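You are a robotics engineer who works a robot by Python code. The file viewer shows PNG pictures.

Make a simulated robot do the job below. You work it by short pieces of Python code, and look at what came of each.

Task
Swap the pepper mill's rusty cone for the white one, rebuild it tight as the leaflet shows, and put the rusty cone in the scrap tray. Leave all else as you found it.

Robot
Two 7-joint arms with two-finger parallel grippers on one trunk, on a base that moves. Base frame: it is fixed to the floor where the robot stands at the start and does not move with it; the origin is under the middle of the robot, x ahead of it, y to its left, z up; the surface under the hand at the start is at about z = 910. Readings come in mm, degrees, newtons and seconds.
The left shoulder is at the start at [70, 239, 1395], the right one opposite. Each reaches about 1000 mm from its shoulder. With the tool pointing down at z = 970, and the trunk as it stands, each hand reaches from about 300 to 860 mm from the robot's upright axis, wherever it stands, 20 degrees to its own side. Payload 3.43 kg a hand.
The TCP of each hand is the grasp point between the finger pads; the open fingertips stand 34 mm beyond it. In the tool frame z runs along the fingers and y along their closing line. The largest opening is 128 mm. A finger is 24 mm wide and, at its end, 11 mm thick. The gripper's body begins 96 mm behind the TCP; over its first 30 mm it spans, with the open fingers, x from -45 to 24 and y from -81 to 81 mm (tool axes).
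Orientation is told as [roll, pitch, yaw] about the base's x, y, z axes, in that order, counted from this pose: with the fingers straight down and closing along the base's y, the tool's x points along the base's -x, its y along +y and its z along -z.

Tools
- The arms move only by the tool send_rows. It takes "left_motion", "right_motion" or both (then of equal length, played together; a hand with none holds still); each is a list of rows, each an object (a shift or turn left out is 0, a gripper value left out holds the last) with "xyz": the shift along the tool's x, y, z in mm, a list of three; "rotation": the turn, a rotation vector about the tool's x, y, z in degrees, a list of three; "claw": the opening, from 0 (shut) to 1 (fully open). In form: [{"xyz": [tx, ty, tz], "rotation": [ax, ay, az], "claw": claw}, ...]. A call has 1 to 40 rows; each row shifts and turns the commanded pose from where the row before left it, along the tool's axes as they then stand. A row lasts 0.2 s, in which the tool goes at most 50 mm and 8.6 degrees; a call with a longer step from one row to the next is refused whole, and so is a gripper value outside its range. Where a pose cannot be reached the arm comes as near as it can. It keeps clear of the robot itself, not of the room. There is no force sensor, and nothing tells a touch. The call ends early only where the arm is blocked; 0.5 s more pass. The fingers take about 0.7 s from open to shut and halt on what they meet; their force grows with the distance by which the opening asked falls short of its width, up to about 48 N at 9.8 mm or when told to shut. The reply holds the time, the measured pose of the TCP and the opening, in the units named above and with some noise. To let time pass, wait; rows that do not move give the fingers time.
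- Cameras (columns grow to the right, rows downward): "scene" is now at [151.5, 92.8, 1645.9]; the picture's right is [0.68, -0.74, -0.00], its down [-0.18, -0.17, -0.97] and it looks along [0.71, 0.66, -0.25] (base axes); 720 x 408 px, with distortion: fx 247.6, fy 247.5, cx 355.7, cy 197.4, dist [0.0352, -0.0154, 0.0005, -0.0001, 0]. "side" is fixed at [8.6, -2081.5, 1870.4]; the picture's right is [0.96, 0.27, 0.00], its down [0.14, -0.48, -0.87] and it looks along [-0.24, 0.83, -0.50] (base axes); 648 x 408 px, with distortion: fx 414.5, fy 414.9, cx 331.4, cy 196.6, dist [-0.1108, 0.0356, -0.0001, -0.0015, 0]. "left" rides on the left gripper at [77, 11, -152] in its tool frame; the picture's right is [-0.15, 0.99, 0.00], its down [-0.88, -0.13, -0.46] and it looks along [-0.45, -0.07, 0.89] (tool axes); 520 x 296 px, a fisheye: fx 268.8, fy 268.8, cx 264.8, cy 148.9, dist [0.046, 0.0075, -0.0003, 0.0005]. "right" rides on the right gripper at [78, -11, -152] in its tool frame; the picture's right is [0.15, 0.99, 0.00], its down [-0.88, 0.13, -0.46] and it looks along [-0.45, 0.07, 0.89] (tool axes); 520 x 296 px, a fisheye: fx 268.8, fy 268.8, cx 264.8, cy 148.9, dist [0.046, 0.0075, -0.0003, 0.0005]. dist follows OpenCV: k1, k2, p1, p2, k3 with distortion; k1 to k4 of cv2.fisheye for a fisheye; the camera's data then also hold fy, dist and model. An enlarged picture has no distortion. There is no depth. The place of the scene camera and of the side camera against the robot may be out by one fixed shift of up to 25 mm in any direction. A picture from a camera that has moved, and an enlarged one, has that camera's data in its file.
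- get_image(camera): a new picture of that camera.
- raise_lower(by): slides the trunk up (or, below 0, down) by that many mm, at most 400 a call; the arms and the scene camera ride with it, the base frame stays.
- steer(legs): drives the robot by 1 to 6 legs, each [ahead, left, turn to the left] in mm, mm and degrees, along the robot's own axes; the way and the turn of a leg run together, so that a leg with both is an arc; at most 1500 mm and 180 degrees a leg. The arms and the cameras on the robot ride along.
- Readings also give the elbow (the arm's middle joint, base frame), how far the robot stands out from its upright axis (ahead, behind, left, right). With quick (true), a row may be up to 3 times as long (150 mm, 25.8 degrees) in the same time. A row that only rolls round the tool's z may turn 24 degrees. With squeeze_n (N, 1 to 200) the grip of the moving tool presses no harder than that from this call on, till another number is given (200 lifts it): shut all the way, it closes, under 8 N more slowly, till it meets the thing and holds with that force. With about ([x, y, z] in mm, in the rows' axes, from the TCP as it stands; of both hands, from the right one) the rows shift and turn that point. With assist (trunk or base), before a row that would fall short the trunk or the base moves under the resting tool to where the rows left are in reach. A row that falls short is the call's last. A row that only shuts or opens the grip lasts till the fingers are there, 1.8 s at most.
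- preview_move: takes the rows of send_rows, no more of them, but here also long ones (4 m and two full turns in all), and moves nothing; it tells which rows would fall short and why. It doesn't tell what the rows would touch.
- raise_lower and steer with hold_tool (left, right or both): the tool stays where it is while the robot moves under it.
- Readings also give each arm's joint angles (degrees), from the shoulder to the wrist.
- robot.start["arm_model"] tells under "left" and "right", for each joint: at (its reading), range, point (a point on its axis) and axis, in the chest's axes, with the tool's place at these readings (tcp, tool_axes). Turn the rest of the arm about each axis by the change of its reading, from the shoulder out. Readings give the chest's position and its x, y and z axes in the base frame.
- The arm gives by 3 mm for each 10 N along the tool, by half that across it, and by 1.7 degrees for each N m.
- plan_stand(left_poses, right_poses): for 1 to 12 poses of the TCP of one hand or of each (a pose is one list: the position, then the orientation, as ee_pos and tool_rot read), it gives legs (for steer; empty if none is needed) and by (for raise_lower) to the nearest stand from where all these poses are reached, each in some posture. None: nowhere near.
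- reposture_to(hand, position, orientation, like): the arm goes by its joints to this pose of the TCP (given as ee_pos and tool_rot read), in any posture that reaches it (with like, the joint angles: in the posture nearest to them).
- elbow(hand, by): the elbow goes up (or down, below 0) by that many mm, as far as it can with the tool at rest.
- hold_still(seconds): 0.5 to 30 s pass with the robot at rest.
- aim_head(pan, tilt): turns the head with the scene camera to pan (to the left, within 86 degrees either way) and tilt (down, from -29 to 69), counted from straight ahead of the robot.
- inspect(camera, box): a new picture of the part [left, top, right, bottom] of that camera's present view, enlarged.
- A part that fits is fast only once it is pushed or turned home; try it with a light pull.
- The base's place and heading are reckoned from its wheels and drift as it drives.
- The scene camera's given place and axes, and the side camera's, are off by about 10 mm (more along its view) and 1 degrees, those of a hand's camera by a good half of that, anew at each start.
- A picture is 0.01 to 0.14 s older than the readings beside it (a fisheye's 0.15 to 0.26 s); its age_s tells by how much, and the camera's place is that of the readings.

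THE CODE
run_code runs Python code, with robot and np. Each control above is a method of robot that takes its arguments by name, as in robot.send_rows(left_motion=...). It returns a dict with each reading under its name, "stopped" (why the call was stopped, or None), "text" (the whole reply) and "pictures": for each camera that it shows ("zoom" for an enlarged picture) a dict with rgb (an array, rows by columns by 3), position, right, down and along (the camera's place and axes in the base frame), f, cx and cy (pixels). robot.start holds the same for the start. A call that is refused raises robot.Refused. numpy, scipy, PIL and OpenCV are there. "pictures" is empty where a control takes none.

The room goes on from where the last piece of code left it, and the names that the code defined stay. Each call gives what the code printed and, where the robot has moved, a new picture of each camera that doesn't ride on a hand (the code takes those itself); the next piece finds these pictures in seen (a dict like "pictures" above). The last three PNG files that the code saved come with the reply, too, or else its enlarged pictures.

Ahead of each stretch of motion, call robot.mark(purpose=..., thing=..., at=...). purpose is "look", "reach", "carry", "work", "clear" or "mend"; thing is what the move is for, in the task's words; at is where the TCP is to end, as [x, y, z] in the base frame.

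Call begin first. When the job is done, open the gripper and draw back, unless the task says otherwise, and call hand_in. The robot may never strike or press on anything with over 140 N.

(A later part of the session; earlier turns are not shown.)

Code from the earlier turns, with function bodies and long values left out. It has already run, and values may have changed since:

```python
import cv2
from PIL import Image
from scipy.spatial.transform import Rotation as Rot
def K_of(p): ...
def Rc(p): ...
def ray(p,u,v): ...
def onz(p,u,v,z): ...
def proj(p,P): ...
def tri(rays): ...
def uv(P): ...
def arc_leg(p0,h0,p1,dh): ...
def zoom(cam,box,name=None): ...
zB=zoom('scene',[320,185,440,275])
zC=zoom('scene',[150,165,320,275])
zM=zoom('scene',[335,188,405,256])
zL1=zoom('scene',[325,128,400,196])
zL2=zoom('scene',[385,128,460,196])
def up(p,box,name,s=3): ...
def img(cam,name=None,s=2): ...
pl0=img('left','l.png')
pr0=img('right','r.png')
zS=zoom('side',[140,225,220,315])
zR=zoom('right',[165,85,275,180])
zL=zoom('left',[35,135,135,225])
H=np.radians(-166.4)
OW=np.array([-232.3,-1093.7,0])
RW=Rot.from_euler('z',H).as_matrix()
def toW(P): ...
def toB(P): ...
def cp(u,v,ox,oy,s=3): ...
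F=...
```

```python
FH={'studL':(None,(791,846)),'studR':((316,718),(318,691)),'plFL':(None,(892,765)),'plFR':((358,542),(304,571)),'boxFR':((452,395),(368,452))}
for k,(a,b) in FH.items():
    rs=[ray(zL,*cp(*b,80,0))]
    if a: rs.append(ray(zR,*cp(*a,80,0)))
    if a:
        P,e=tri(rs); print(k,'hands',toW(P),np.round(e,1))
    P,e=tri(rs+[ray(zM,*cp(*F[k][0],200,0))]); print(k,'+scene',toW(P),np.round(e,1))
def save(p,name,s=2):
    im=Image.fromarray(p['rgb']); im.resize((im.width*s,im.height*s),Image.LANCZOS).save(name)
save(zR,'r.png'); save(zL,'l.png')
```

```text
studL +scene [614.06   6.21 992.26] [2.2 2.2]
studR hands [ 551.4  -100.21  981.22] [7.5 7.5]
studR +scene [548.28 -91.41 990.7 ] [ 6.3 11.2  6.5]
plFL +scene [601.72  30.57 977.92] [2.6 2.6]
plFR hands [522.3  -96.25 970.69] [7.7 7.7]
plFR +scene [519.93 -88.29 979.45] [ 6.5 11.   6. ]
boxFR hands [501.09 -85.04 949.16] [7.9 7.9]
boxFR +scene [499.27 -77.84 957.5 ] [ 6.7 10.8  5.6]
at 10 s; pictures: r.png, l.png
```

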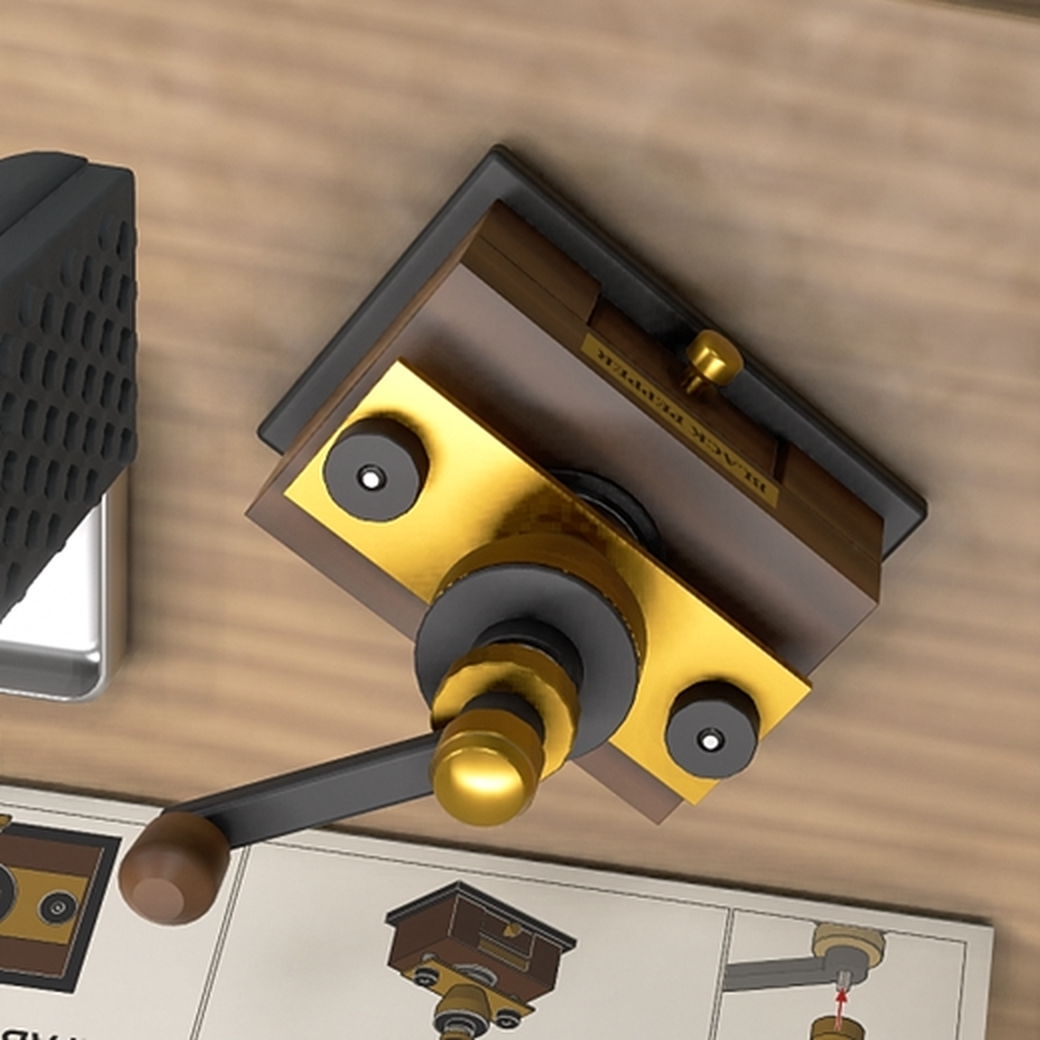

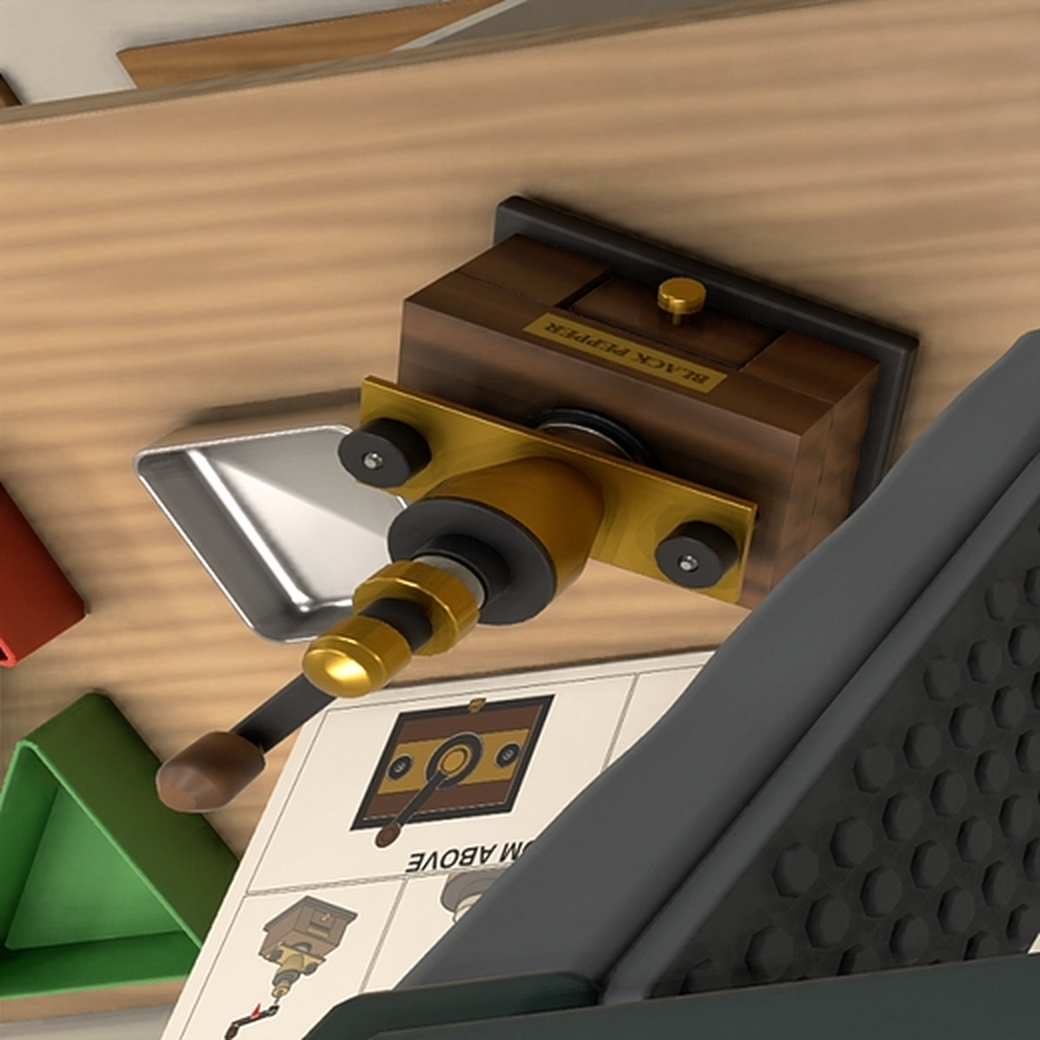

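```python
np.set_printoptions(precision=4,suppress=True,linewidth=160)
for p in (pl0,zL,pr0,zR): print({k:(v if k!='rgb' else v.shape) for k,v in p.items()})
rs=[robot.get_image(camera='left') for i in range(6)]
print(rs[0].keys()); print(rs[0]['text'])
for r in rs: print(r['pictures']['left']['position'],r['pictures']['left']['along'],r['pictures']['left']['right'],r.get('left_ee_pos'),r.get('time'))
print([m for m in dir(robot) if not m.startswith('_')])
```

```text
{'position': array([ -376.2, -1691.6,  1535.1]), 'right': array([ 0.0894, -0.996 , -0.0033]), 'down': array([-0.8866, -0.0811,  0.4552]), 'along': array([-0.4536, -0.0377, -0.8904]), 'f': 268.8, 'cx': 264.8, 'cy': 148.9, 'fy': 268.8, 'dist': array([ 0.046 ,  0.0075, -0.0003,  0.0005]), 'model': 'fisheye', 'age_s': 0.198, 'rgb': (296, 520, 3)}
{'position': array([ -376.2, -1691.6,  1535.1]), 'right': array([ 0.0894, -0.996 , -0.0033]), 'down': array([-0.8866, -0.0811,  0.4552]), 'along': array([-0.4536, -0.0377, -0.8904]), 'f': 866.1, 'cx': 968.5, 'cy': 127.9, 'age_s': 0.198, 'rgb': (520, 520, 3)}
{'position': array([ -507. , -1174.8,  1560.6]), 'right': array([ 0.373 , -0.9279, -0.0013]), 'down': array([-0.8261, -0.3328,  0.4547]), 'along': array([-0.4223, -0.1685, -0.8906]), 'f': 268.8, 'cx': 264.8, 'cy': 148.9, 'fy': 268.8, 'dist': array([ 0.046 ,  0.0075, -0.0003,  0.0005]), 'model': 'fisheye', 'age_s': 0.217, 'rgb': (296, 520, 3)}
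{'position': array([ -507. , -1174.8,  1560.6]), 'right': array([ 0.373 , -0.9279, -0.0013]), 'down': array([-0.8261, -0.3328,  0.4547]), 'along': array([-0.4223, -0.1685, -0.8906]), 'f': 1203.3, 'cx': 473.0, 'cy': 338.5, 'age_s': 0.217, 'rgb': (520, 520, 3)}
dict_keys(['stopped', 'text', 'taken', 'pictures'])
taken
[ -376.2 -1691.6  1535.1] [-0.4536 -0.0377 -0.8904] [ 0.0894 -0.996  -0.0033] None None
[ -376.2 -1691.6  1535.1] [-0.4536 -0.0377 -0.8904] [ 0.0894 -0.996  -0.0033] None None
[ -376.2 -1691.6  1535.1] [-0.4536 -0.0377 -0.8904] [ 0.0894 -0.996  -0.0033] None None
[ -376.2 -1691.6  1535.1] [-0.4536 -0.0377 -0.8904] [ 0.0894 -0.996  -0.0033] None None
[ -376.2 -1691.6  1535.1] [-0.4536 -0.0377 -0.8904] [ 0.0894 -0.996  -0.0033] None None
[ -376.2 -1691.6  1535.1] [-0.4536 -0.0377 -0.8904] [ 0.0894 -0.996  -0.0033] None None
['Refused', 'start']
at 10 s; pictures: none, as the robot has not moved
```

```python
np.set_printoptions(precision=2,suppress=True,linewidth=160)
from scipy.optimize import least_squares
def c2(u,v): return ((u+.5)/2-.5,(v+.5)/2-.5)
OBS=[]
def add(p,cam,d,f):
    for k,uv_ in d.items(): OBS.append((p,cam,k,np.array(f(*uv_),float)))
add(zR,'right',dict(studR=(370,479),studL=(710,741),plFR=(398,360),plBR=(284,492),plBL=(697,804),plFL=(811,688),boxFR=(462,264),boxBR=(245,512),boxBL=(660,824),boxFL=(879,603),labTR=(581,349),labTL=(777,508),labBR=(586,334),labBL=(779,490)),c2)
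add(zL,'left',dict(studR=(372,461),studL=(687,564),plFR=(363,381),plFL=(755,510),boxFR=(405,301),boxFL=(799,436),labTR=(523,328),labTL=(712,393),labBR=(547,313),labBL=(727,376)),c2)
add(zM,'scene',dict(studL=(208,484),studR=(803,799),plFL=(59,600),plFR=(795,998),plBR=(943,776),plBL=(219,403),boxBL=(283,386),boxFR=(727,1192),labTL=(155,887),labTR=(510,1088),labBL=(157,930),labBR=(507,1132)),lambda u,v:cp(u,v,200,0))
add(zS,'side',dict(studL=(245,675),studR=(638,436),plFL=(268,785),plFR=(751,487),boxFR=(830,583),boxFL=(332,901),labTL=(478,827),labTR=(713,677),labBL=(488,870),labBR=(721,722)),lambda u,v:cp(u,v,150,0))
def model(m):
    a,b,pa,pb,ph,s,sh,la,l1,l2=m
    D={}
    for k,sx in (('L',-1),('R',1)):
        D['stud'+k]=[sx*s,0,sh]; D['labT'+k]=[sx*la,-b-.3,l1]; D['labB'+k]=[sx*la,-b-.3,l2]
        for q,sy in (('F',-1),('B',1)):
            D['pl'+q+k]=[sx*pa,sy*pb,ph]; D['box'+q+k]=[sx*a,sy*b,0]
    return D
CAMS=['left','right','scene','side']
def corr(p,c):
    q=dict(p); R=Rc(p); q['position']=np.array(p['position'])+R@c[:3]; R2=R@Rot.from_rotvec(np.radians(c[3:])).as_matrix()
    q['right'],q['down'],q['along']=R2.T; return q
def millT(x): return toB([x[0],x[1],x[2]]), RW@Rot.from_euler('z',x[3],degrees=True).as_matrix()
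def res(x):
    o,R=millT(x); D=model(x[4:14]); C={c:x[14+6*i:20+6*i] for i,c in enumerate(CAMS)}
    out=[]; cache={}
    for p,cam,k,uv_ in OBS:
        if id(p) not in cache: cache[id(p)]=corr(p,C[cam])
        out+=list((proj(cache[id(p)],o+R@np.array(D[k]))[0]-uv_)/0.5)
    for c,sg in zip(CAMS,[(3,.35),(3,.35),(12,.7),(25,1)]): out+=list(C[c][:3]/sg[0])+list(C[c][3:]/sg[1])
    return np.array(out)
x0=np.r_[580,-45,950,-125,70,45,70,22,22,56,36,30,-5,-15,np.zeros(24)]
s=least_squares(res,x0); X=s.x
print(X[:4],X[4:14]); print(X[14:].reshape(4,6)); rr=res(X)[:2*len(OBS)]*.5; print(np.sqrt(np.mean(rr**2)),np.abs(rr).max())
print(np.sqrt(np.diag(np.linalg.inv(s.jac.T@s.jac)))[:14])
```

```text
[ 584.68  -52.44  944.68 -123.95] [ 74.11  49.27  71.34  25.22  21.75  57.6   35.13  34.95  -5.66 -18.96]
[[ -0.57  -1.92  -1.41  -0.02   0.13   0.6 ]
 [  0.63   2.46   2.47  -0.41  -0.14  -0.26]
 [ 13.19   1.3  -16.89  -0.04  -0.09   0.42]
 [  1.75   0.25   4.82   0.37  -0.37   0.05]]
0.5234867011797293 1.697351797843794
[4.27 4.27 6.78 0.25 0.71 0.51 0.69 0.28 0.3  0.56 0.41 0.34 0.27 0.32]
at 10 s; pictures: none, as the robot has not moved
```

```python
CC={c:X[14+6*i:20+6*i].copy() for i,c in enumerate(CAMS)}
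MO,MR=millT(X)
def M2B(P): return np.array(P,float)@MR.T+MO
def B2M(P): return (np.array(P,float)-MO)@MR
def circ(c,r,n=72):
    a=np.linspace(0,2*np.pi,n+1); return np.array(c,float)+r*np.stack([np.cos(a),np.sin(a),0*a],1)
def overlay(p,curves,name,box=None,s=3,cols=None,show=True):
    im=p['rgb']; box=box or (0,0,im.shape[1],im.shape[0])
    im=np.array(Image.fromarray(im).crop(box).resize((int((box[2]-box[0])*s),int((box[3]-box[1])*s)),Image.LANCZOS))
    pal=[(255,0,0),(0,255,0),(0,200,255),(255,0,255),(255,255,255)]
    for i,c in enumerate(curves):
        q=(proj(p,c)+.5-np.array(box[:2]))*s-.5; col=cols[i] if cols else pal[i%5]
        if len(q)==1: cv2.drawMarker(im,tuple(int(round(v)) for v in q[0]),col,cv2.MARKER_CROSS,12,1)
        else: cv2.polylines(im,[np.round(q*16).astype(np.int32)],False,col,1,cv2.LINE_AA,4)
    if show: Image.fromarray(im).save(name)
    return im
def front_z(p,uv_,r,c=(0,0)):
    o,d=ray(p,*uv_); o=B2M(o)-np.r_[c,0]; d=d@MR
    A=d[0]**2+d[1]**2;B=o[:2]@d[:2];C=o[:2]@o[:2]-r*r; tt=(-B-np.sqrt(max(B*B-A*C,0)))/A; return (o+tt*d)[2]
def sil(p,uv_,c=(0,0)):
    o,d=ray(p,*uv_); o=B2M(o)-np.r_[c,0]; d=d@MR
    tt=-(o[:2]@d[:2])/(d[:2]@d[:2]); P=o+tt*d; return np.hypot(*P[:2]),P[2]
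qS=corr(zS,CC['side']); qM=corr(zM,CC['scene']); qR=corr(zR,CC['right']); qL=corr(zL,CC['left'])
cs=lambda u,v:cp(u,v,150,0)
for nm,l,rr_,fr in [('cap',(324,292),(437,282),[(385,338),(381,306)]),('hub',(347,342),(439,330),[(396,371)]),('nut',(324,385),(475,360),[(403,400),(407,430)]),('boss',(363,450),(480,435),[(418,448),(424,484)]),('lid',(302,478),(545,445),[(430,531)]),('hop',(305,500),(554,480),[(440,590)])]:
    a=sil(qS,cs(*l));b=sil(qS,cs(*rr_)); r_=(a[0]+b[0])/2
    print(nm,np.array(a),np.array(b),[round(front_z(qS,cs(*f),r_),1) for f in fr])
a=sil(qS,cs(191,690),(-57.6,0));b=sil(qS,cs(305,680),(-57.6,0));print(a,b,[front_z(qS,cs(*f),(a[0]+b[0])/2,(-57.6,0)) for f in [(250,716),(255,745)]])
P,e=tri([ray(qR,*c2(160,898)),ray(qL,*c2(172,793))]); print('knob top',B2M(P),e)
P,e=tri([ray(qR,*c2(499,146)),ray(qL,*c2(513,197))]); print('base corner',B2M(P),e)
```

```text
cap [ 12.86 120.96] [ 12.62 115.53] [np.float64(111.7), np.float64(121.1)]
hub [ 10.6  104.94] [ 10.47 101.49] [np.float64(99.9)]
nut [18.08 94.38] [16.92 90.1 ] [np.float64(95.8), np.float64(86.8)]
boss [13.14 72.35] [13.98 67.54] [np.float64(78.0), np.float64(66.9)]
lid [28.23 69.28] [28.27 59.69] [np.float64(63.1)]
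hop [28.85 62.6 ] [28.45 48.44] [np.float64(45.1)]
(np.float64(12.61076345255149), np.float64(34.99317826644972)) (np.float64(12.62489871286754), np.float64(27.670769014839948)) [np.float64(31.404017421840308), np.float64(22.36452990905218)]
knob top [ 41.13  67.65 139.45] [np.float64(1.0759316178433305), np.float64(1.0759316178436016)]
base corner [ 82.78 -58.03 -69.11] [np.float64(0.1111844347076094), np.float64(0.11118443470767432)]
at 10 s; pictures: none, as the robot has not moved
```

```python
R0=np.diag([-1.,1,-1])
def Rrpy(rpy): return Rot.from_euler('xyz',rpy,degrees=True).as_matrix()@R0
def Rpsi(psi): return RW@Rot.from_euler('z',psi,degrees=True).as_matrix()@R0
last=r if False else None
Pl=np.array([-455.2,-1698.9,1383.7]); Rl=Rrpy([-0.1,0.1,-166.4])
print((pl0['position']-Pl)@Rl, Rl.T@Rc(pl0))
fA=zoom('left',[130,115,200,185],'a.png'); fB=zoom('left',[330,90,400,160],'b.png')
save(fA,'a.png'); save(fB,'b.png')
def rows_to(P0,R0_,P1,R1):
    return [{"xyz":list(map(float,(P1-P0)@R0_)),"rotation":list(map(float,Rot.from_matrix(R0_.T@R1).as_rotvec(degrees=True)))}]
for psi in (-60,-120,-160):
    r=robot.preview_move(left_motion=rows_to(Pl,Rl,M2B([0,0,150]),Rpsi(psi))); print(r['text'])
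```

```text
[  78.77   11.22 -151.28] [[-0.15 -0.88 -0.45]
 [ 0.99 -0.13 -0.07]
 [ 0.   -0.46  0.89]]
left hand would fall short: row 1 (row 1: joint 1, 2 at its end (1 is at the shoulder); short by 232.0 mm and 20.0 degrees; another posture of the arm reaches the last pose; with assist the robot looks for a place from which the rows are in reach)
left hand would fall short: row 1 (row 1: joint 1, 2 at its end (1 is at the shoulder); short by 232.0 mm and 40.0 degrees; another posture of the arm reaches the last pose; with assist the robot looks for a place from which the rows are in reach)
left hand would fall short: row 1 (row 1: joint 1, 2 at its end (1 is at the shoulder); short by 232.0 mm and 54.0 degrees; another posture of the arm reaches the last pose; with assist the robot looks for a place from which the rows are in reach)
at 10 s; pictures: scene, side, a.png, b.png
```

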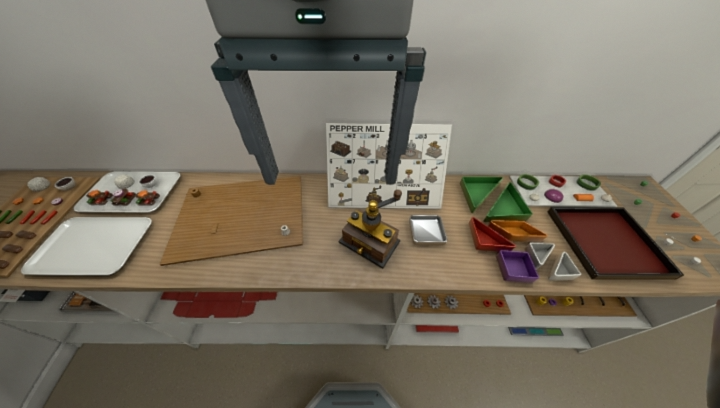

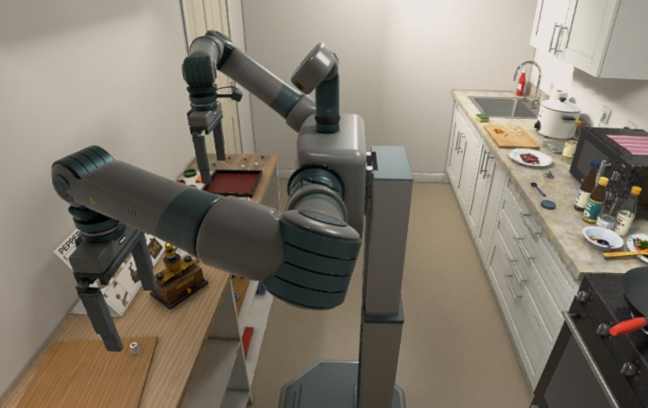

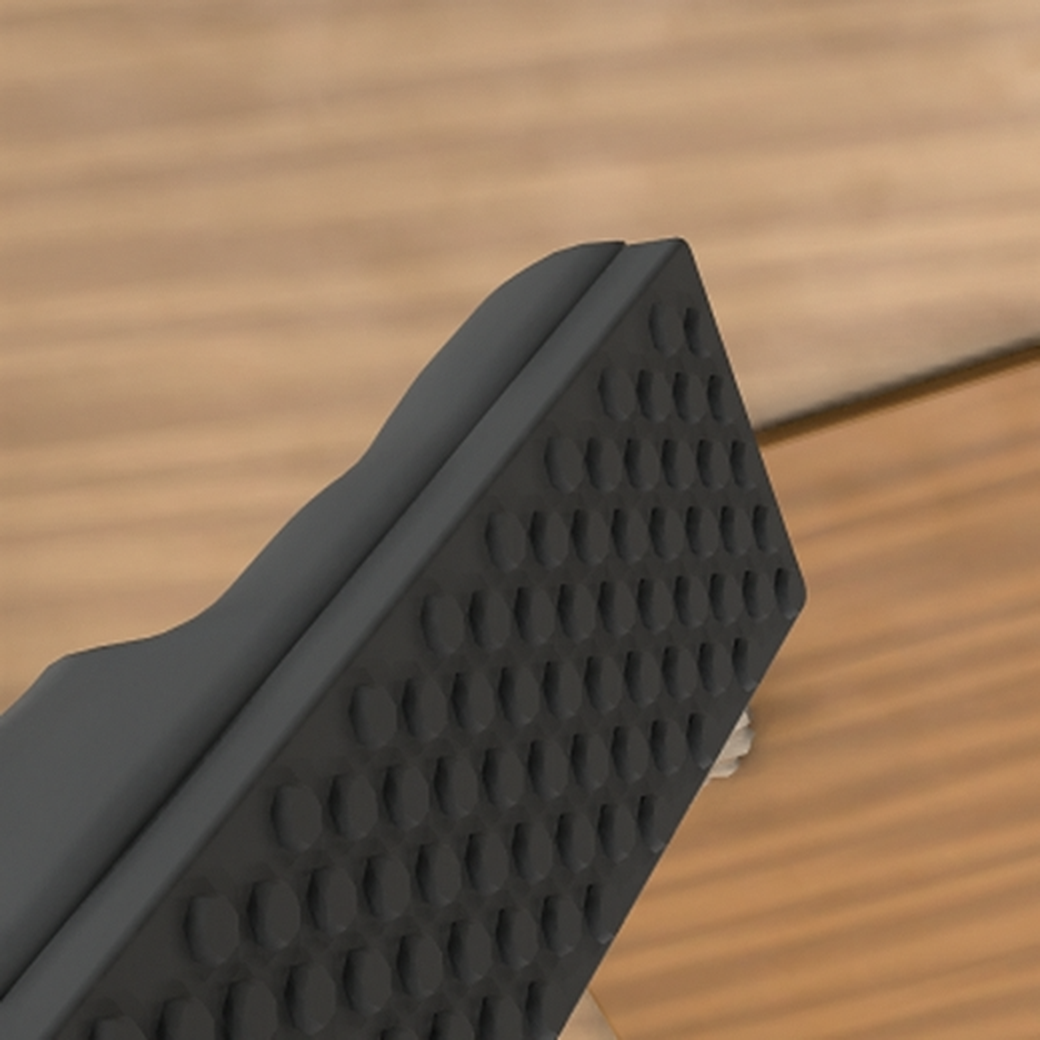

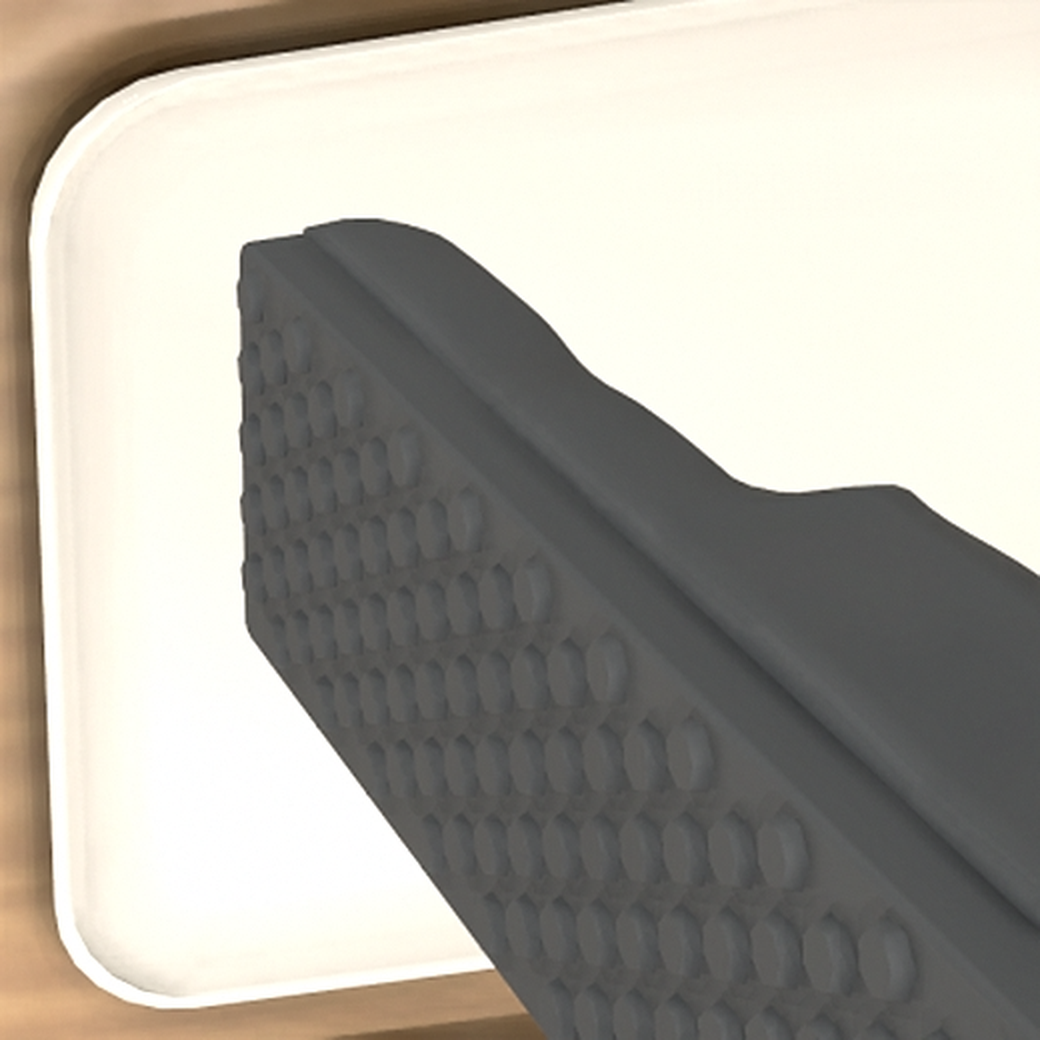

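```python
AM=robot.start['arm_model']
CHp=np.array([-235.8,-1100.7,1395.6]); CHR=np.array([[-0.972,-0.2349,-0.0026],[0.2349,-0.972,-0.0019],[-0.0021,-0.0025,1.0]]).T
def fk(hand,q,dz=0):
    m=AM[hand]; R=np.eye(3); p=np.zeros(3); pts=[]
    for i in range(7):
        a=np.array(m['axis'][i]); a/=np.linalg.norm(a); c=np.array(m['point'][i])
        pts.append(R@c+p)
        Ri=Rot.from_rotvec(a*np.radians(q[i]-m['at'][i])).as_matrix()
        p=R@(c-Ri@c)+p; R=R@Ri
    P=R@np.array(m['tcp'])+p; Rt=R@np.array(m['tool_axes']).T
    f=lambda v:CHR@v+CHp+[0,0,dz]
    return f(P),CHR@Rt,[f(v) for v in pts]
ql=[21.6,114.6,-4.1,116.3,119.0,-95.9,22.2]; qr=[124.0,14.2,-82.3,117.1,126.5,-88.4,104.8]
print(fk('left',ql)[0],Pl)
def ik(hand,P,R,q0,dz=0,w=0.02,elb=None):
    rg=np.array(AM[hand]['range']); q0=np.clip(np.array(q0,float),rg[:,0]+1,rg[:,1]-1)
    def f(q):
        p,r,pts=fk(hand,q,dz)
        e=np.r_[p-P,Rot.from_matrix(R.T@r).as_rotvec(degrees=True)*3,w*(q-q0)]
        if elb is not None: e=np.r_[e,0.1*(pts[3][2]-elb)]
        return e
    s=least_squares(f,q0,bounds=(rg[:,0],rg[:,1])); return s.x,np.linalg.norm(s.fun[:6])
for nm,P in [('cap',M2B([0,0,150])),('cone',M2B([0,0,45])),('board',toB([560,350,910]))]:
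  for elb in (1250,1330,1400,1480):
    q,e=ik('left',P,Rpsi(0),[60,50,-60,80,110,-70,0],elb=elb,w=0.002); print(nm,elb,q.round(0),round(e,2),toW(fk('left',q)[2][3]).round(0))
qC=corr(zC,CC['scene'])
for px in [(87,369),(606,295),(598,42),(190,87),(281,236),(214,110),(543,252)]: print(px,toW(onz(qC,*px,874)))
qB=corr(zB,CC['scene'])
for px in [(495,140),(635,140),(665,258),(515,258)]: print('tray',toW(onz(qB,*px,885)))
for px in [(123,104),(640,108)]: print('leaflet',toW(onz(qB,*px,868)))
```

```text
[ -453.23 -1696.18  1386.37] [ -455.2 -1698.9  1383.7]
cap 1250 [  69.    6.  -70.   89.   67. -106.   76.] 0.0 [ 475.  257. 1250.]
cap 1330 [ 81.   8. -87.  89.  81. -91.  80.] 0.0 [ 495.  274. 1330.]
cap 1400 [  91.    8. -102.   89.   92.  -78.   81.] 0.0 [ 500.  268. 1400.]
cap 1480 [ 103.    3. -120.   89.  106.  -62.   78.] 0.0 [ 493.  237. 1480.]
cone 1250 [ 70.   8. -87.  84.  70. -88.  76.] 0.0 [ 475.  266. 1250.]
cone 1330 [  82.    6. -106.   84.   84.  -73.   80.] 0.0 [ 496.  257. 1330.]
cone 1400 [  93.    1. -123.   84.   97.  -58.   80.] 0.0 [ 501.  225. 1400.]
cone 1480 [ 105.  -11. -145.   84.  124.  -38.   69.] 0.0 [ 481.  145. 1480.]
board 1250 [ 59.  52. -84.  97.  68. -74.  47.] 0.0 [ 318.  563. 1250.]
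board 1330 [  80.   50. -116.   97.   78.  -58.   52.] 0.0 [ 362.  553. 1330.]
board 1400 [  95.   42. -142.   97.   88.  -41.   55.] 0.0 [ 406.  512. 1400.]
board 1480 [  97.   39. -147.   97.   90.  -38.   55.] 0.48 [ 416.  499. 1413.]
(87, 369) [512.05 592.23 874.  ]
(606, 295) [579.39 169.5  874.  ]
(598, 42) [903.5  223.04 874.  ]
(190, 87) [838.1  648.67 874.  ]
(281, 236) [644.8 480.  874. ]
(214, 110) [804.48 609.01 874.  ]
(543, 252) [625.06 233.35 874.  ]
tray [ 684.57 -197.83  885.  ]
tray [ 683.62 -306.09  885.  ]
tray [ 577.91 -302.94  885.  ]
tray [ 578.78 -196.23  885.  ]
leaflet [737.21  95.41 868.  ]
leaflet [ 729.23 -324.98  868.  ]
at 10 s; pictures: none, as the robot has not moved
```

```python
def side_pose(az,dist,zc,pitch=0):
    a=np.radians(az); zt=-np.array([np.cos(a),np.sin(a),0]); up_=np.array([0,0,1.])
    p=np.radians(pitch); z=zt*np.cos(p)-up_*np.sin(p); x=up_*np.cos(p)+zt*np.sin(p)
    R=RW@np.stack([x,np.cross(z,x),z],1)
    cam=np.r_[MO[:2],zc]+RW@np.array([np.cos(a),np.sin(a),0])*dist
    return cam-R@np.array([78,-11,-152]),R
def rpy(R): return Rot.from_matrix(R@R0.T).as_euler('xyz',degrees=True)
rng=np.random.default_rng(0)
for az in (-125,-140,-155):
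    P,R=side_pose(az,310,1110)
    print(az,toW(P),rpy(R))
    for q0 in ([0,30,0,100,0,0,0],[0,30,-40,100,90,40,0],[0,30,-40,100,-90,40,0],[0,40,-30,110,120,-40,100],[0,40,-30,110,60,-40,-100]):
        q,e=ik('right',P,R,q0,w=0.005); print('  ',q.round(0),round(e,2),toW(fk('right',q)[2][3]).round(0))
```

```text
solution.py:74: UserWarning: Gimbal lock detected. Setting third angle to zero since it is not possible to uniquely determine all angles.
-125 [ 503.07 -188.18 1032.  ] [-68.6  90.    0. ]
   [ -9.  38. -13. 111. -58.  32. -88.] 0.0 [  49. -494. 1053.]
   [ -2.  50. -30. 111. 156. -21.  64.] 0.0 [  89. -556. 1110.]
   [-11.  25.   1. 111. -74.  47. -78.] 0.0 [  32. -417. 1008.]
   [ -9.  38. -13. 111. 123. -32.  92.] 0.0 [  50. -495. 1054.]
   [   6.   57.  -44.  111.    6.   20. -144.] 0.0 [ 120. -582. 1146.]
-140 [ 470.72 -162.43 1032.  ] [-53.6  90.    0. ]
   [-17.  37. -19. 123. -74.   7. -80.] 0.0 [  -1. -485. 1054.]
   [-15.  41. -24. 123. 150.  -2.  59.] 0.0 [  15. -508. 1068.]
   [ -13.   45.  -29.  123. -121.   -4.  -29.] 0.0 [  30. -525. 1081.]
   [-16.  38. -21. 123. 112.  -5.  95.] 0.0 [   4. -493. 1058.]
   [ -14.   42.  -25.  123.    5.    2. -156.] 0.0 [  20. -514. 1072.]
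-155 [ 446.13 -129.18 1032.  ] [-38.6  90.    0. ]
   [-15.  37. -37. 129. -66. -24. -97.] 0.0 [   1. -476. 1046.]
   [-22.  26. -24. 129. 137.  12.  55.] 0.0 [ -50. -415. 1025.]
   [ -27.   13.  -12.  129. -136.   12.  -37.] 0.0 [ -90. -329. 1009.]
   [-19.  33. -31. 129. 119.  18.  75.] 0.0 [ -21. -453. 1037.]
   [ -25.   21.  -19.  129.   -9.   -8. -161.] 0.0 [ -69. -381. 1017.]
at 10 s; pictures: none, as the robot has not moved
```

```python
PRo,RRo=side_pose(-130,320,1118,pitch=3)
qRo,e=ik('right',PRo,RRo,[-10,38,-15,115,120,-24,92],w=0.005); print(qRo.round(0),e,toW(PRo),rpy(RRo))
for s_ in np.linspace(0,1,11):
    q=np.array(qr)*(1-s_)+qRo*s_; P,R,pts=fk('right',q); print(round(s_,1),toW(P+R[:,2]*34).round(0),toW(pts[5]).round(0),toW(pts[3]).round(0))
PL1=toB([590,40,1215]); RL1=Rpsi(-30)
qL1,e=ik('left',PL1,RL1,[91,20,-90,92,92,-80,45],w=0.005); print(qL1.round(0),e)
for s_ in np.linspace(0,1,11):
    q=np.array(ql)*(1-s_)+qL1*s_; P,R,pts=fk('left',q); print(round(s_,1),toW(P+R[:,2]*34).round(0),toW(pts[5]).round(0),toW(pts[3]).round(0))
```

```text
[-13.  43. -15. 118. 119. -21.  95.] 0.00019606139418472523 [ 482.36 -191.49 1032.15] [-0.  87.  63.6]
0.0 [ 360.   23. 1377.] [ 360.   23. 1647.] [ 420. -310. 1636.]
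0.1 [ 347.   60. 1356.] [ 406.   -4. 1612.] [ 462. -332. 1549.]
0.2 [ 343.   88. 1350.] [ 450.  -35. 1565.] [ 481. -354. 1455.]
0.3 [ 353.  105. 1350.] [ 486.  -71. 1506.] [ 476. -375. 1360.]
0.4 [ 380.  108. 1347.] [ 511. -109. 1438.] [ 450. -397. 1271.]
0.5 [ 418.   96. 1331.] [ 522. -151. 1362.] [ 403. -419. 1193.]
0.6 [ 460.   70. 1299.] [ 515. -194. 1284.] [ 340. -440. 1130.]
0.7 [ 496.   28. 1247.] [ 490. -239. 1208.] [ 266. -461. 1086.]
0.8 [ 519.  -27. 1180.] [ 449. -284. 1140.] [ 185. -482. 1062.]
0.9 [ 523.  -92. 1105.] [ 394. -329. 1085.] [ 105. -501. 1060.]
1.0 [ 504. -165. 1030.] [ 331. -372. 1045.] [  29. -520. 1077.]
[ 97.  20. -91.  97.  97. -90.  47.] 7.860636148236196e-05
0.0 [ 356.  534. 1352.] [ 356.  534. 1622.] [  37.  633. 1572.]
0.1 [ 375.  532. 1303.] [ 368.  571. 1570.] [  48.  658. 1503.]
0.2 [ 403.  510. 1256.] [ 395.  584. 1516.] [  78.  670. 1439.]
0.3 [ 438.  470. 1217.] [ 435.  571. 1467.] [ 123.  669. 1384.]
0.4 [ 476.  415. 1188.] [ 483.  533. 1430.] [ 180.  655. 1343.]
0.5 [ 511.  349. 1170.] [ 531.  474. 1409.] [ 243.  629. 1320.]
0.6 [ 540.  278. 1163.] [ 572.  398. 1402.] [ 309.  591. 1314.]
0.7 [ 560.  207. 1163.] [ 600.  310. 1409.] [ 370.  544. 1327.]
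0.8 [ 573.  141. 1167.] [ 612.  217. 1423.] [ 421.  489. 1356.]
0.9 [ 582.   85. 1173.] [ 608.  126. 1439.] [ 460.  427. 1397.]
1.0 [ 590.   40. 1181.] [ 590.   40. 1451.] [ 482.  360. 1446.]
at 10 s; pictures: none, as the robot has not moved
```

```python
from scipy.spatial.transform import Slerp
from scipy.interpolate import PchipInterpolator
CMD={'left':[Pl.copy(),Rl.copy()],'right':[np.array([-577.9,-1202.9,1409.0]),Rrpy([-0.1,0.1,-166.5])]}
def poses2rows(hand,poses,claws=None):
    P,R=CMD[hand]; rows=[]
    for i,(P1,R1) in enumerate(poses):
        row={"xyz":[float(v) for v in (P1-P)@R],"rotation":[float(v) for v in Rot.from_matrix(R.T@R1).as_rotvec(degrees=True)]}
        if claws is not None and claws[i] is not None: row['claw']=float(np.clip(claws[i],0,1))
        rows.append(row); P,R=P1,R1
    return rows
def ease(n):
    s=np.linspace(0,1,n+1)[1:]; return 0.5*s+0.5*(3*s*s-2*s**3)
Pa,Ra=CMD['right']; Pm=toB([380,-330,1230])
sl=Slerp([0,1],Rot.from_matrix([Ra,RRo]))
posesR=[((1-s)**2*Pa+2*s*(1-s)*Pm+s*s*PRo,sl(s).as_matrix()) for s in ease(20)]
rowsR=poses2rows('right',posesR)
print(max(np.linalg.norm(r['xyz']) for r in rowsR),max(np.linalg.norm(r['rotation']) for r in rowsR))
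r=robot.preview_move(right_motion=rowsR); print(r['text']); print(r.keys())
```

```text
33.50163236936474 8.998359238838274
every row is in reach
dict_keys(['stopped', 'text', 'every row is in reach', 'pictures'])
at 10 s; pictures: scene, side
```

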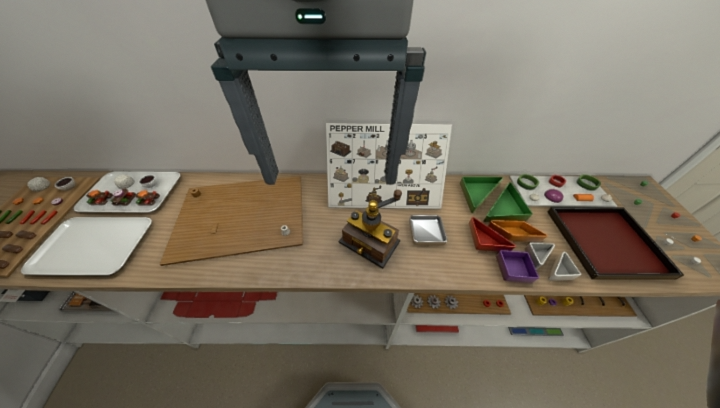

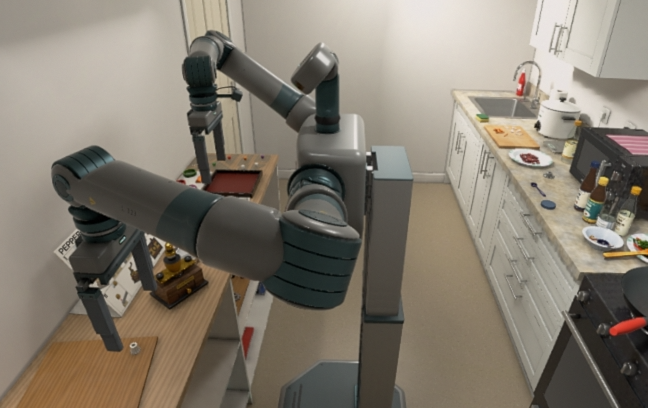

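```python
LOG=[]
def play(hand,poses,claws=None,**kw):
    out=None
    for i in range(0,len(poses),40):
        ps=poses[i:i+40]; rows=poses2rows(hand,ps,None if claws is None else claws[i:i+40])
        out=robot.send_rows(**{hand+'_motion':rows},**kw)
        CMD[hand]=[ps[-1][0].copy(),ps[-1][1].copy()]
        LOG.append((hand,CMD[hand],out))
        if out['stopped']: print('STOPPED',out['stopped']); print(out['text']); break
    report(hand,out); return out
def psi_of(R): return rpy(RW.T@R)[2]
def report(hand,out):
    global LAST; LAST=out
    P=np.array(out[hand+'_ee_pos']); R=Rrpy(out[hand+'_tool_rot'])
    print(f"t={out['time']} W={toW(P)} M={B2M(P)} err={(P-CMD[hand][0])@RW} rerr={Rot.from_matrix(CMD[hand][1].T@R).as_rotvec(degrees=True)} w={out[hand+'_gripper_width']} q={np.round(out[hand+'_joint angles'])}")
    ex=[l for l in out['text'].split('\n') if not l.startswith(('time','left_','right_','trunk','robot x','stands','chest','head'))]
    if ex: print(ex)
posesR=[((1-s)**2*Pa+2*s*(1-s)*Pm+s*s*PRo,sl(s).as_matrix()) for s in ease(22)]
robot.mark(purpose="reach",thing="pepper mill",at=list(map(float,PRo)))
r=play('right',posesR); print(toW(r['right_elbow']))
robot.mark(purpose="reach",thing="pepper mill's cap nut",at=list(map(float,M2B([0,0,148]))))
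r=robot.reposture_to(hand='left',position=list(map(float,PL1)),orientation=list(map(float,rpy(RL1))),like=list(map(float,qL1)))
CMD['left']=[PL1.copy(),RL1.copy()]; report('left',r); print(r['text'])
pl1=img('left','l.png'); pr1=img('right','r.png')
```

```text
t=16.1 W=[ 481.44 -190.76 1032.8 ] M=[172.39  -8.39  88.12] err=[-0.92  0.74  0.65] rerr=[-0.3   0.    0.04] w=128.3 q=[ -8.  52. -27. 118. 154. -12.  64.]
["right joints allow a turn about the tool's z of: [110.0, -280.0]"]
[  58.8  -561.98 1118.  ]
t=22.0 W=[ 590.38   40.93 1215.2 ] M=[-80.63 -47.42 270.52] err=[0.38 0.93 0.2 ] rerr=[-0.1  0.  -0.1] w=127.9 q=[ 96.  21. -89.  98.  96. -92.  48.]
time: 22.0
left_ee_pos: [-796.5, -1272.3, 1215.2]
left_tool_rot: [0.1, 0.0, 163.7]
left_gripper_width: 127.9
left_joint angles: [96.2, 20.6, -89.3, 97.9, 95.9, -91.9, 47.6]
left_elbow: [-615.2, -1558.9, 1438.2]
right_ee_pos: [-745.9, -1018.0, 1031.8]
right_tool_rot: [-1.8, 87.1, 61.6]
right_gripper_width: 128.3
right_joint angles: [-8.6, 52.1, -27.3, 118.8, 154.1, -11.6, 63.9]
right_elbow: [-420.8, -559.6, 1118.3]
trunk travel left (down, up): [-875.0, 65.0]
robot x, y, heading: [-232.4, -1093.7, -166.4]
stands out: [643.0, 299.0, 421.0, 658.0]
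chest position: [-237.1, -1096.4, 1393.2]
chest axes: [[-0.972, -0.2349, -0.0032], [0.2349, -0.972, 0.0011], [-0.0033, 0.0003, 1.0]]
head pan, tilt: [-0.1, 48.1]
at 22 s; pictures: scene, side, l.png, r.png
```

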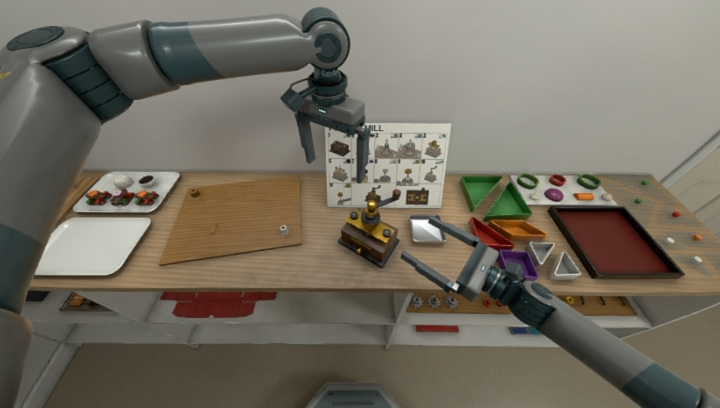

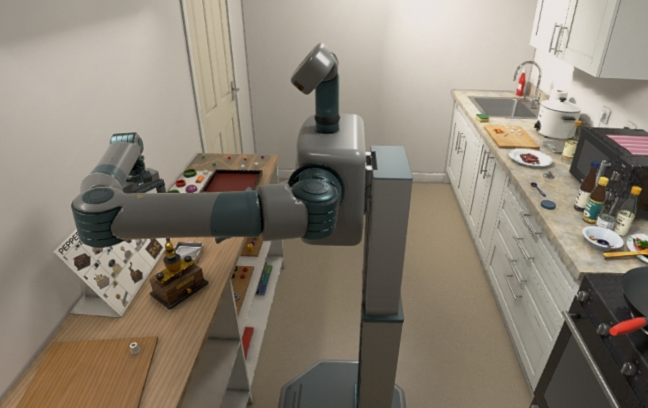

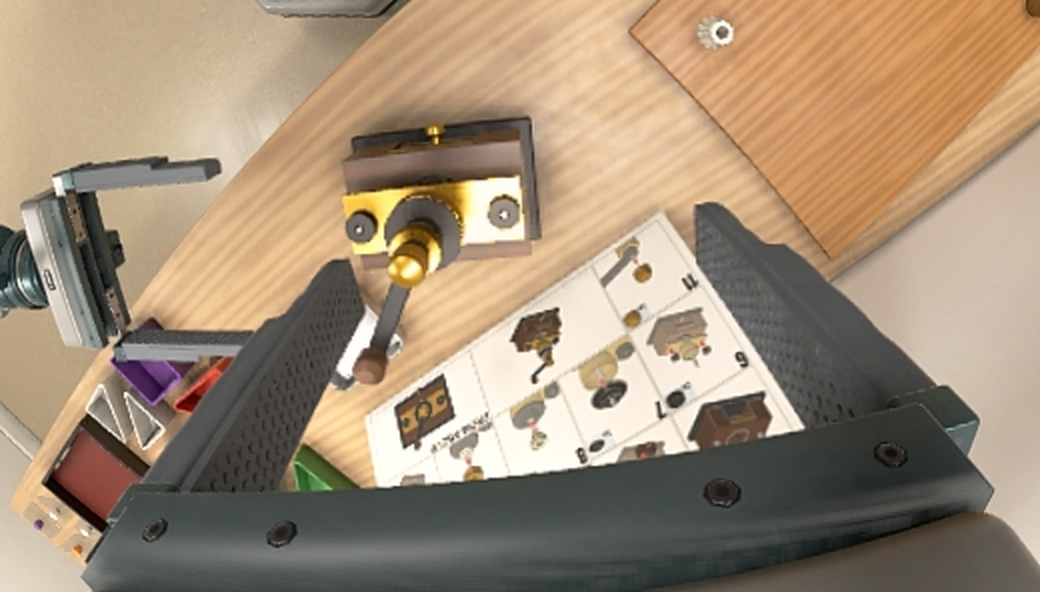

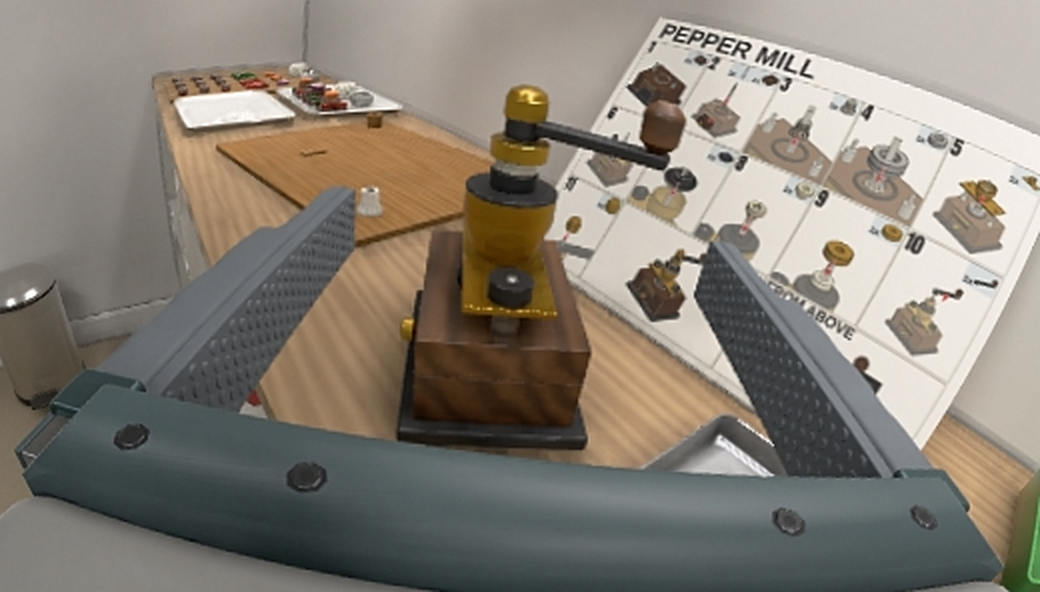

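```python
zL1h=zoom('left',[165,50,280,165]); save(zL1h,'l.png')
zR1=zoom('right',[190,110,305,225]); save(zR1,'r.png')
zR2=zoom('right',[225,35,345,155]); save(zR2,'r2.png')
zCone=zoom('left',[333,0,383,50])
```

```text
at 22 s; pictures: l.png, r.png, r2.png
```

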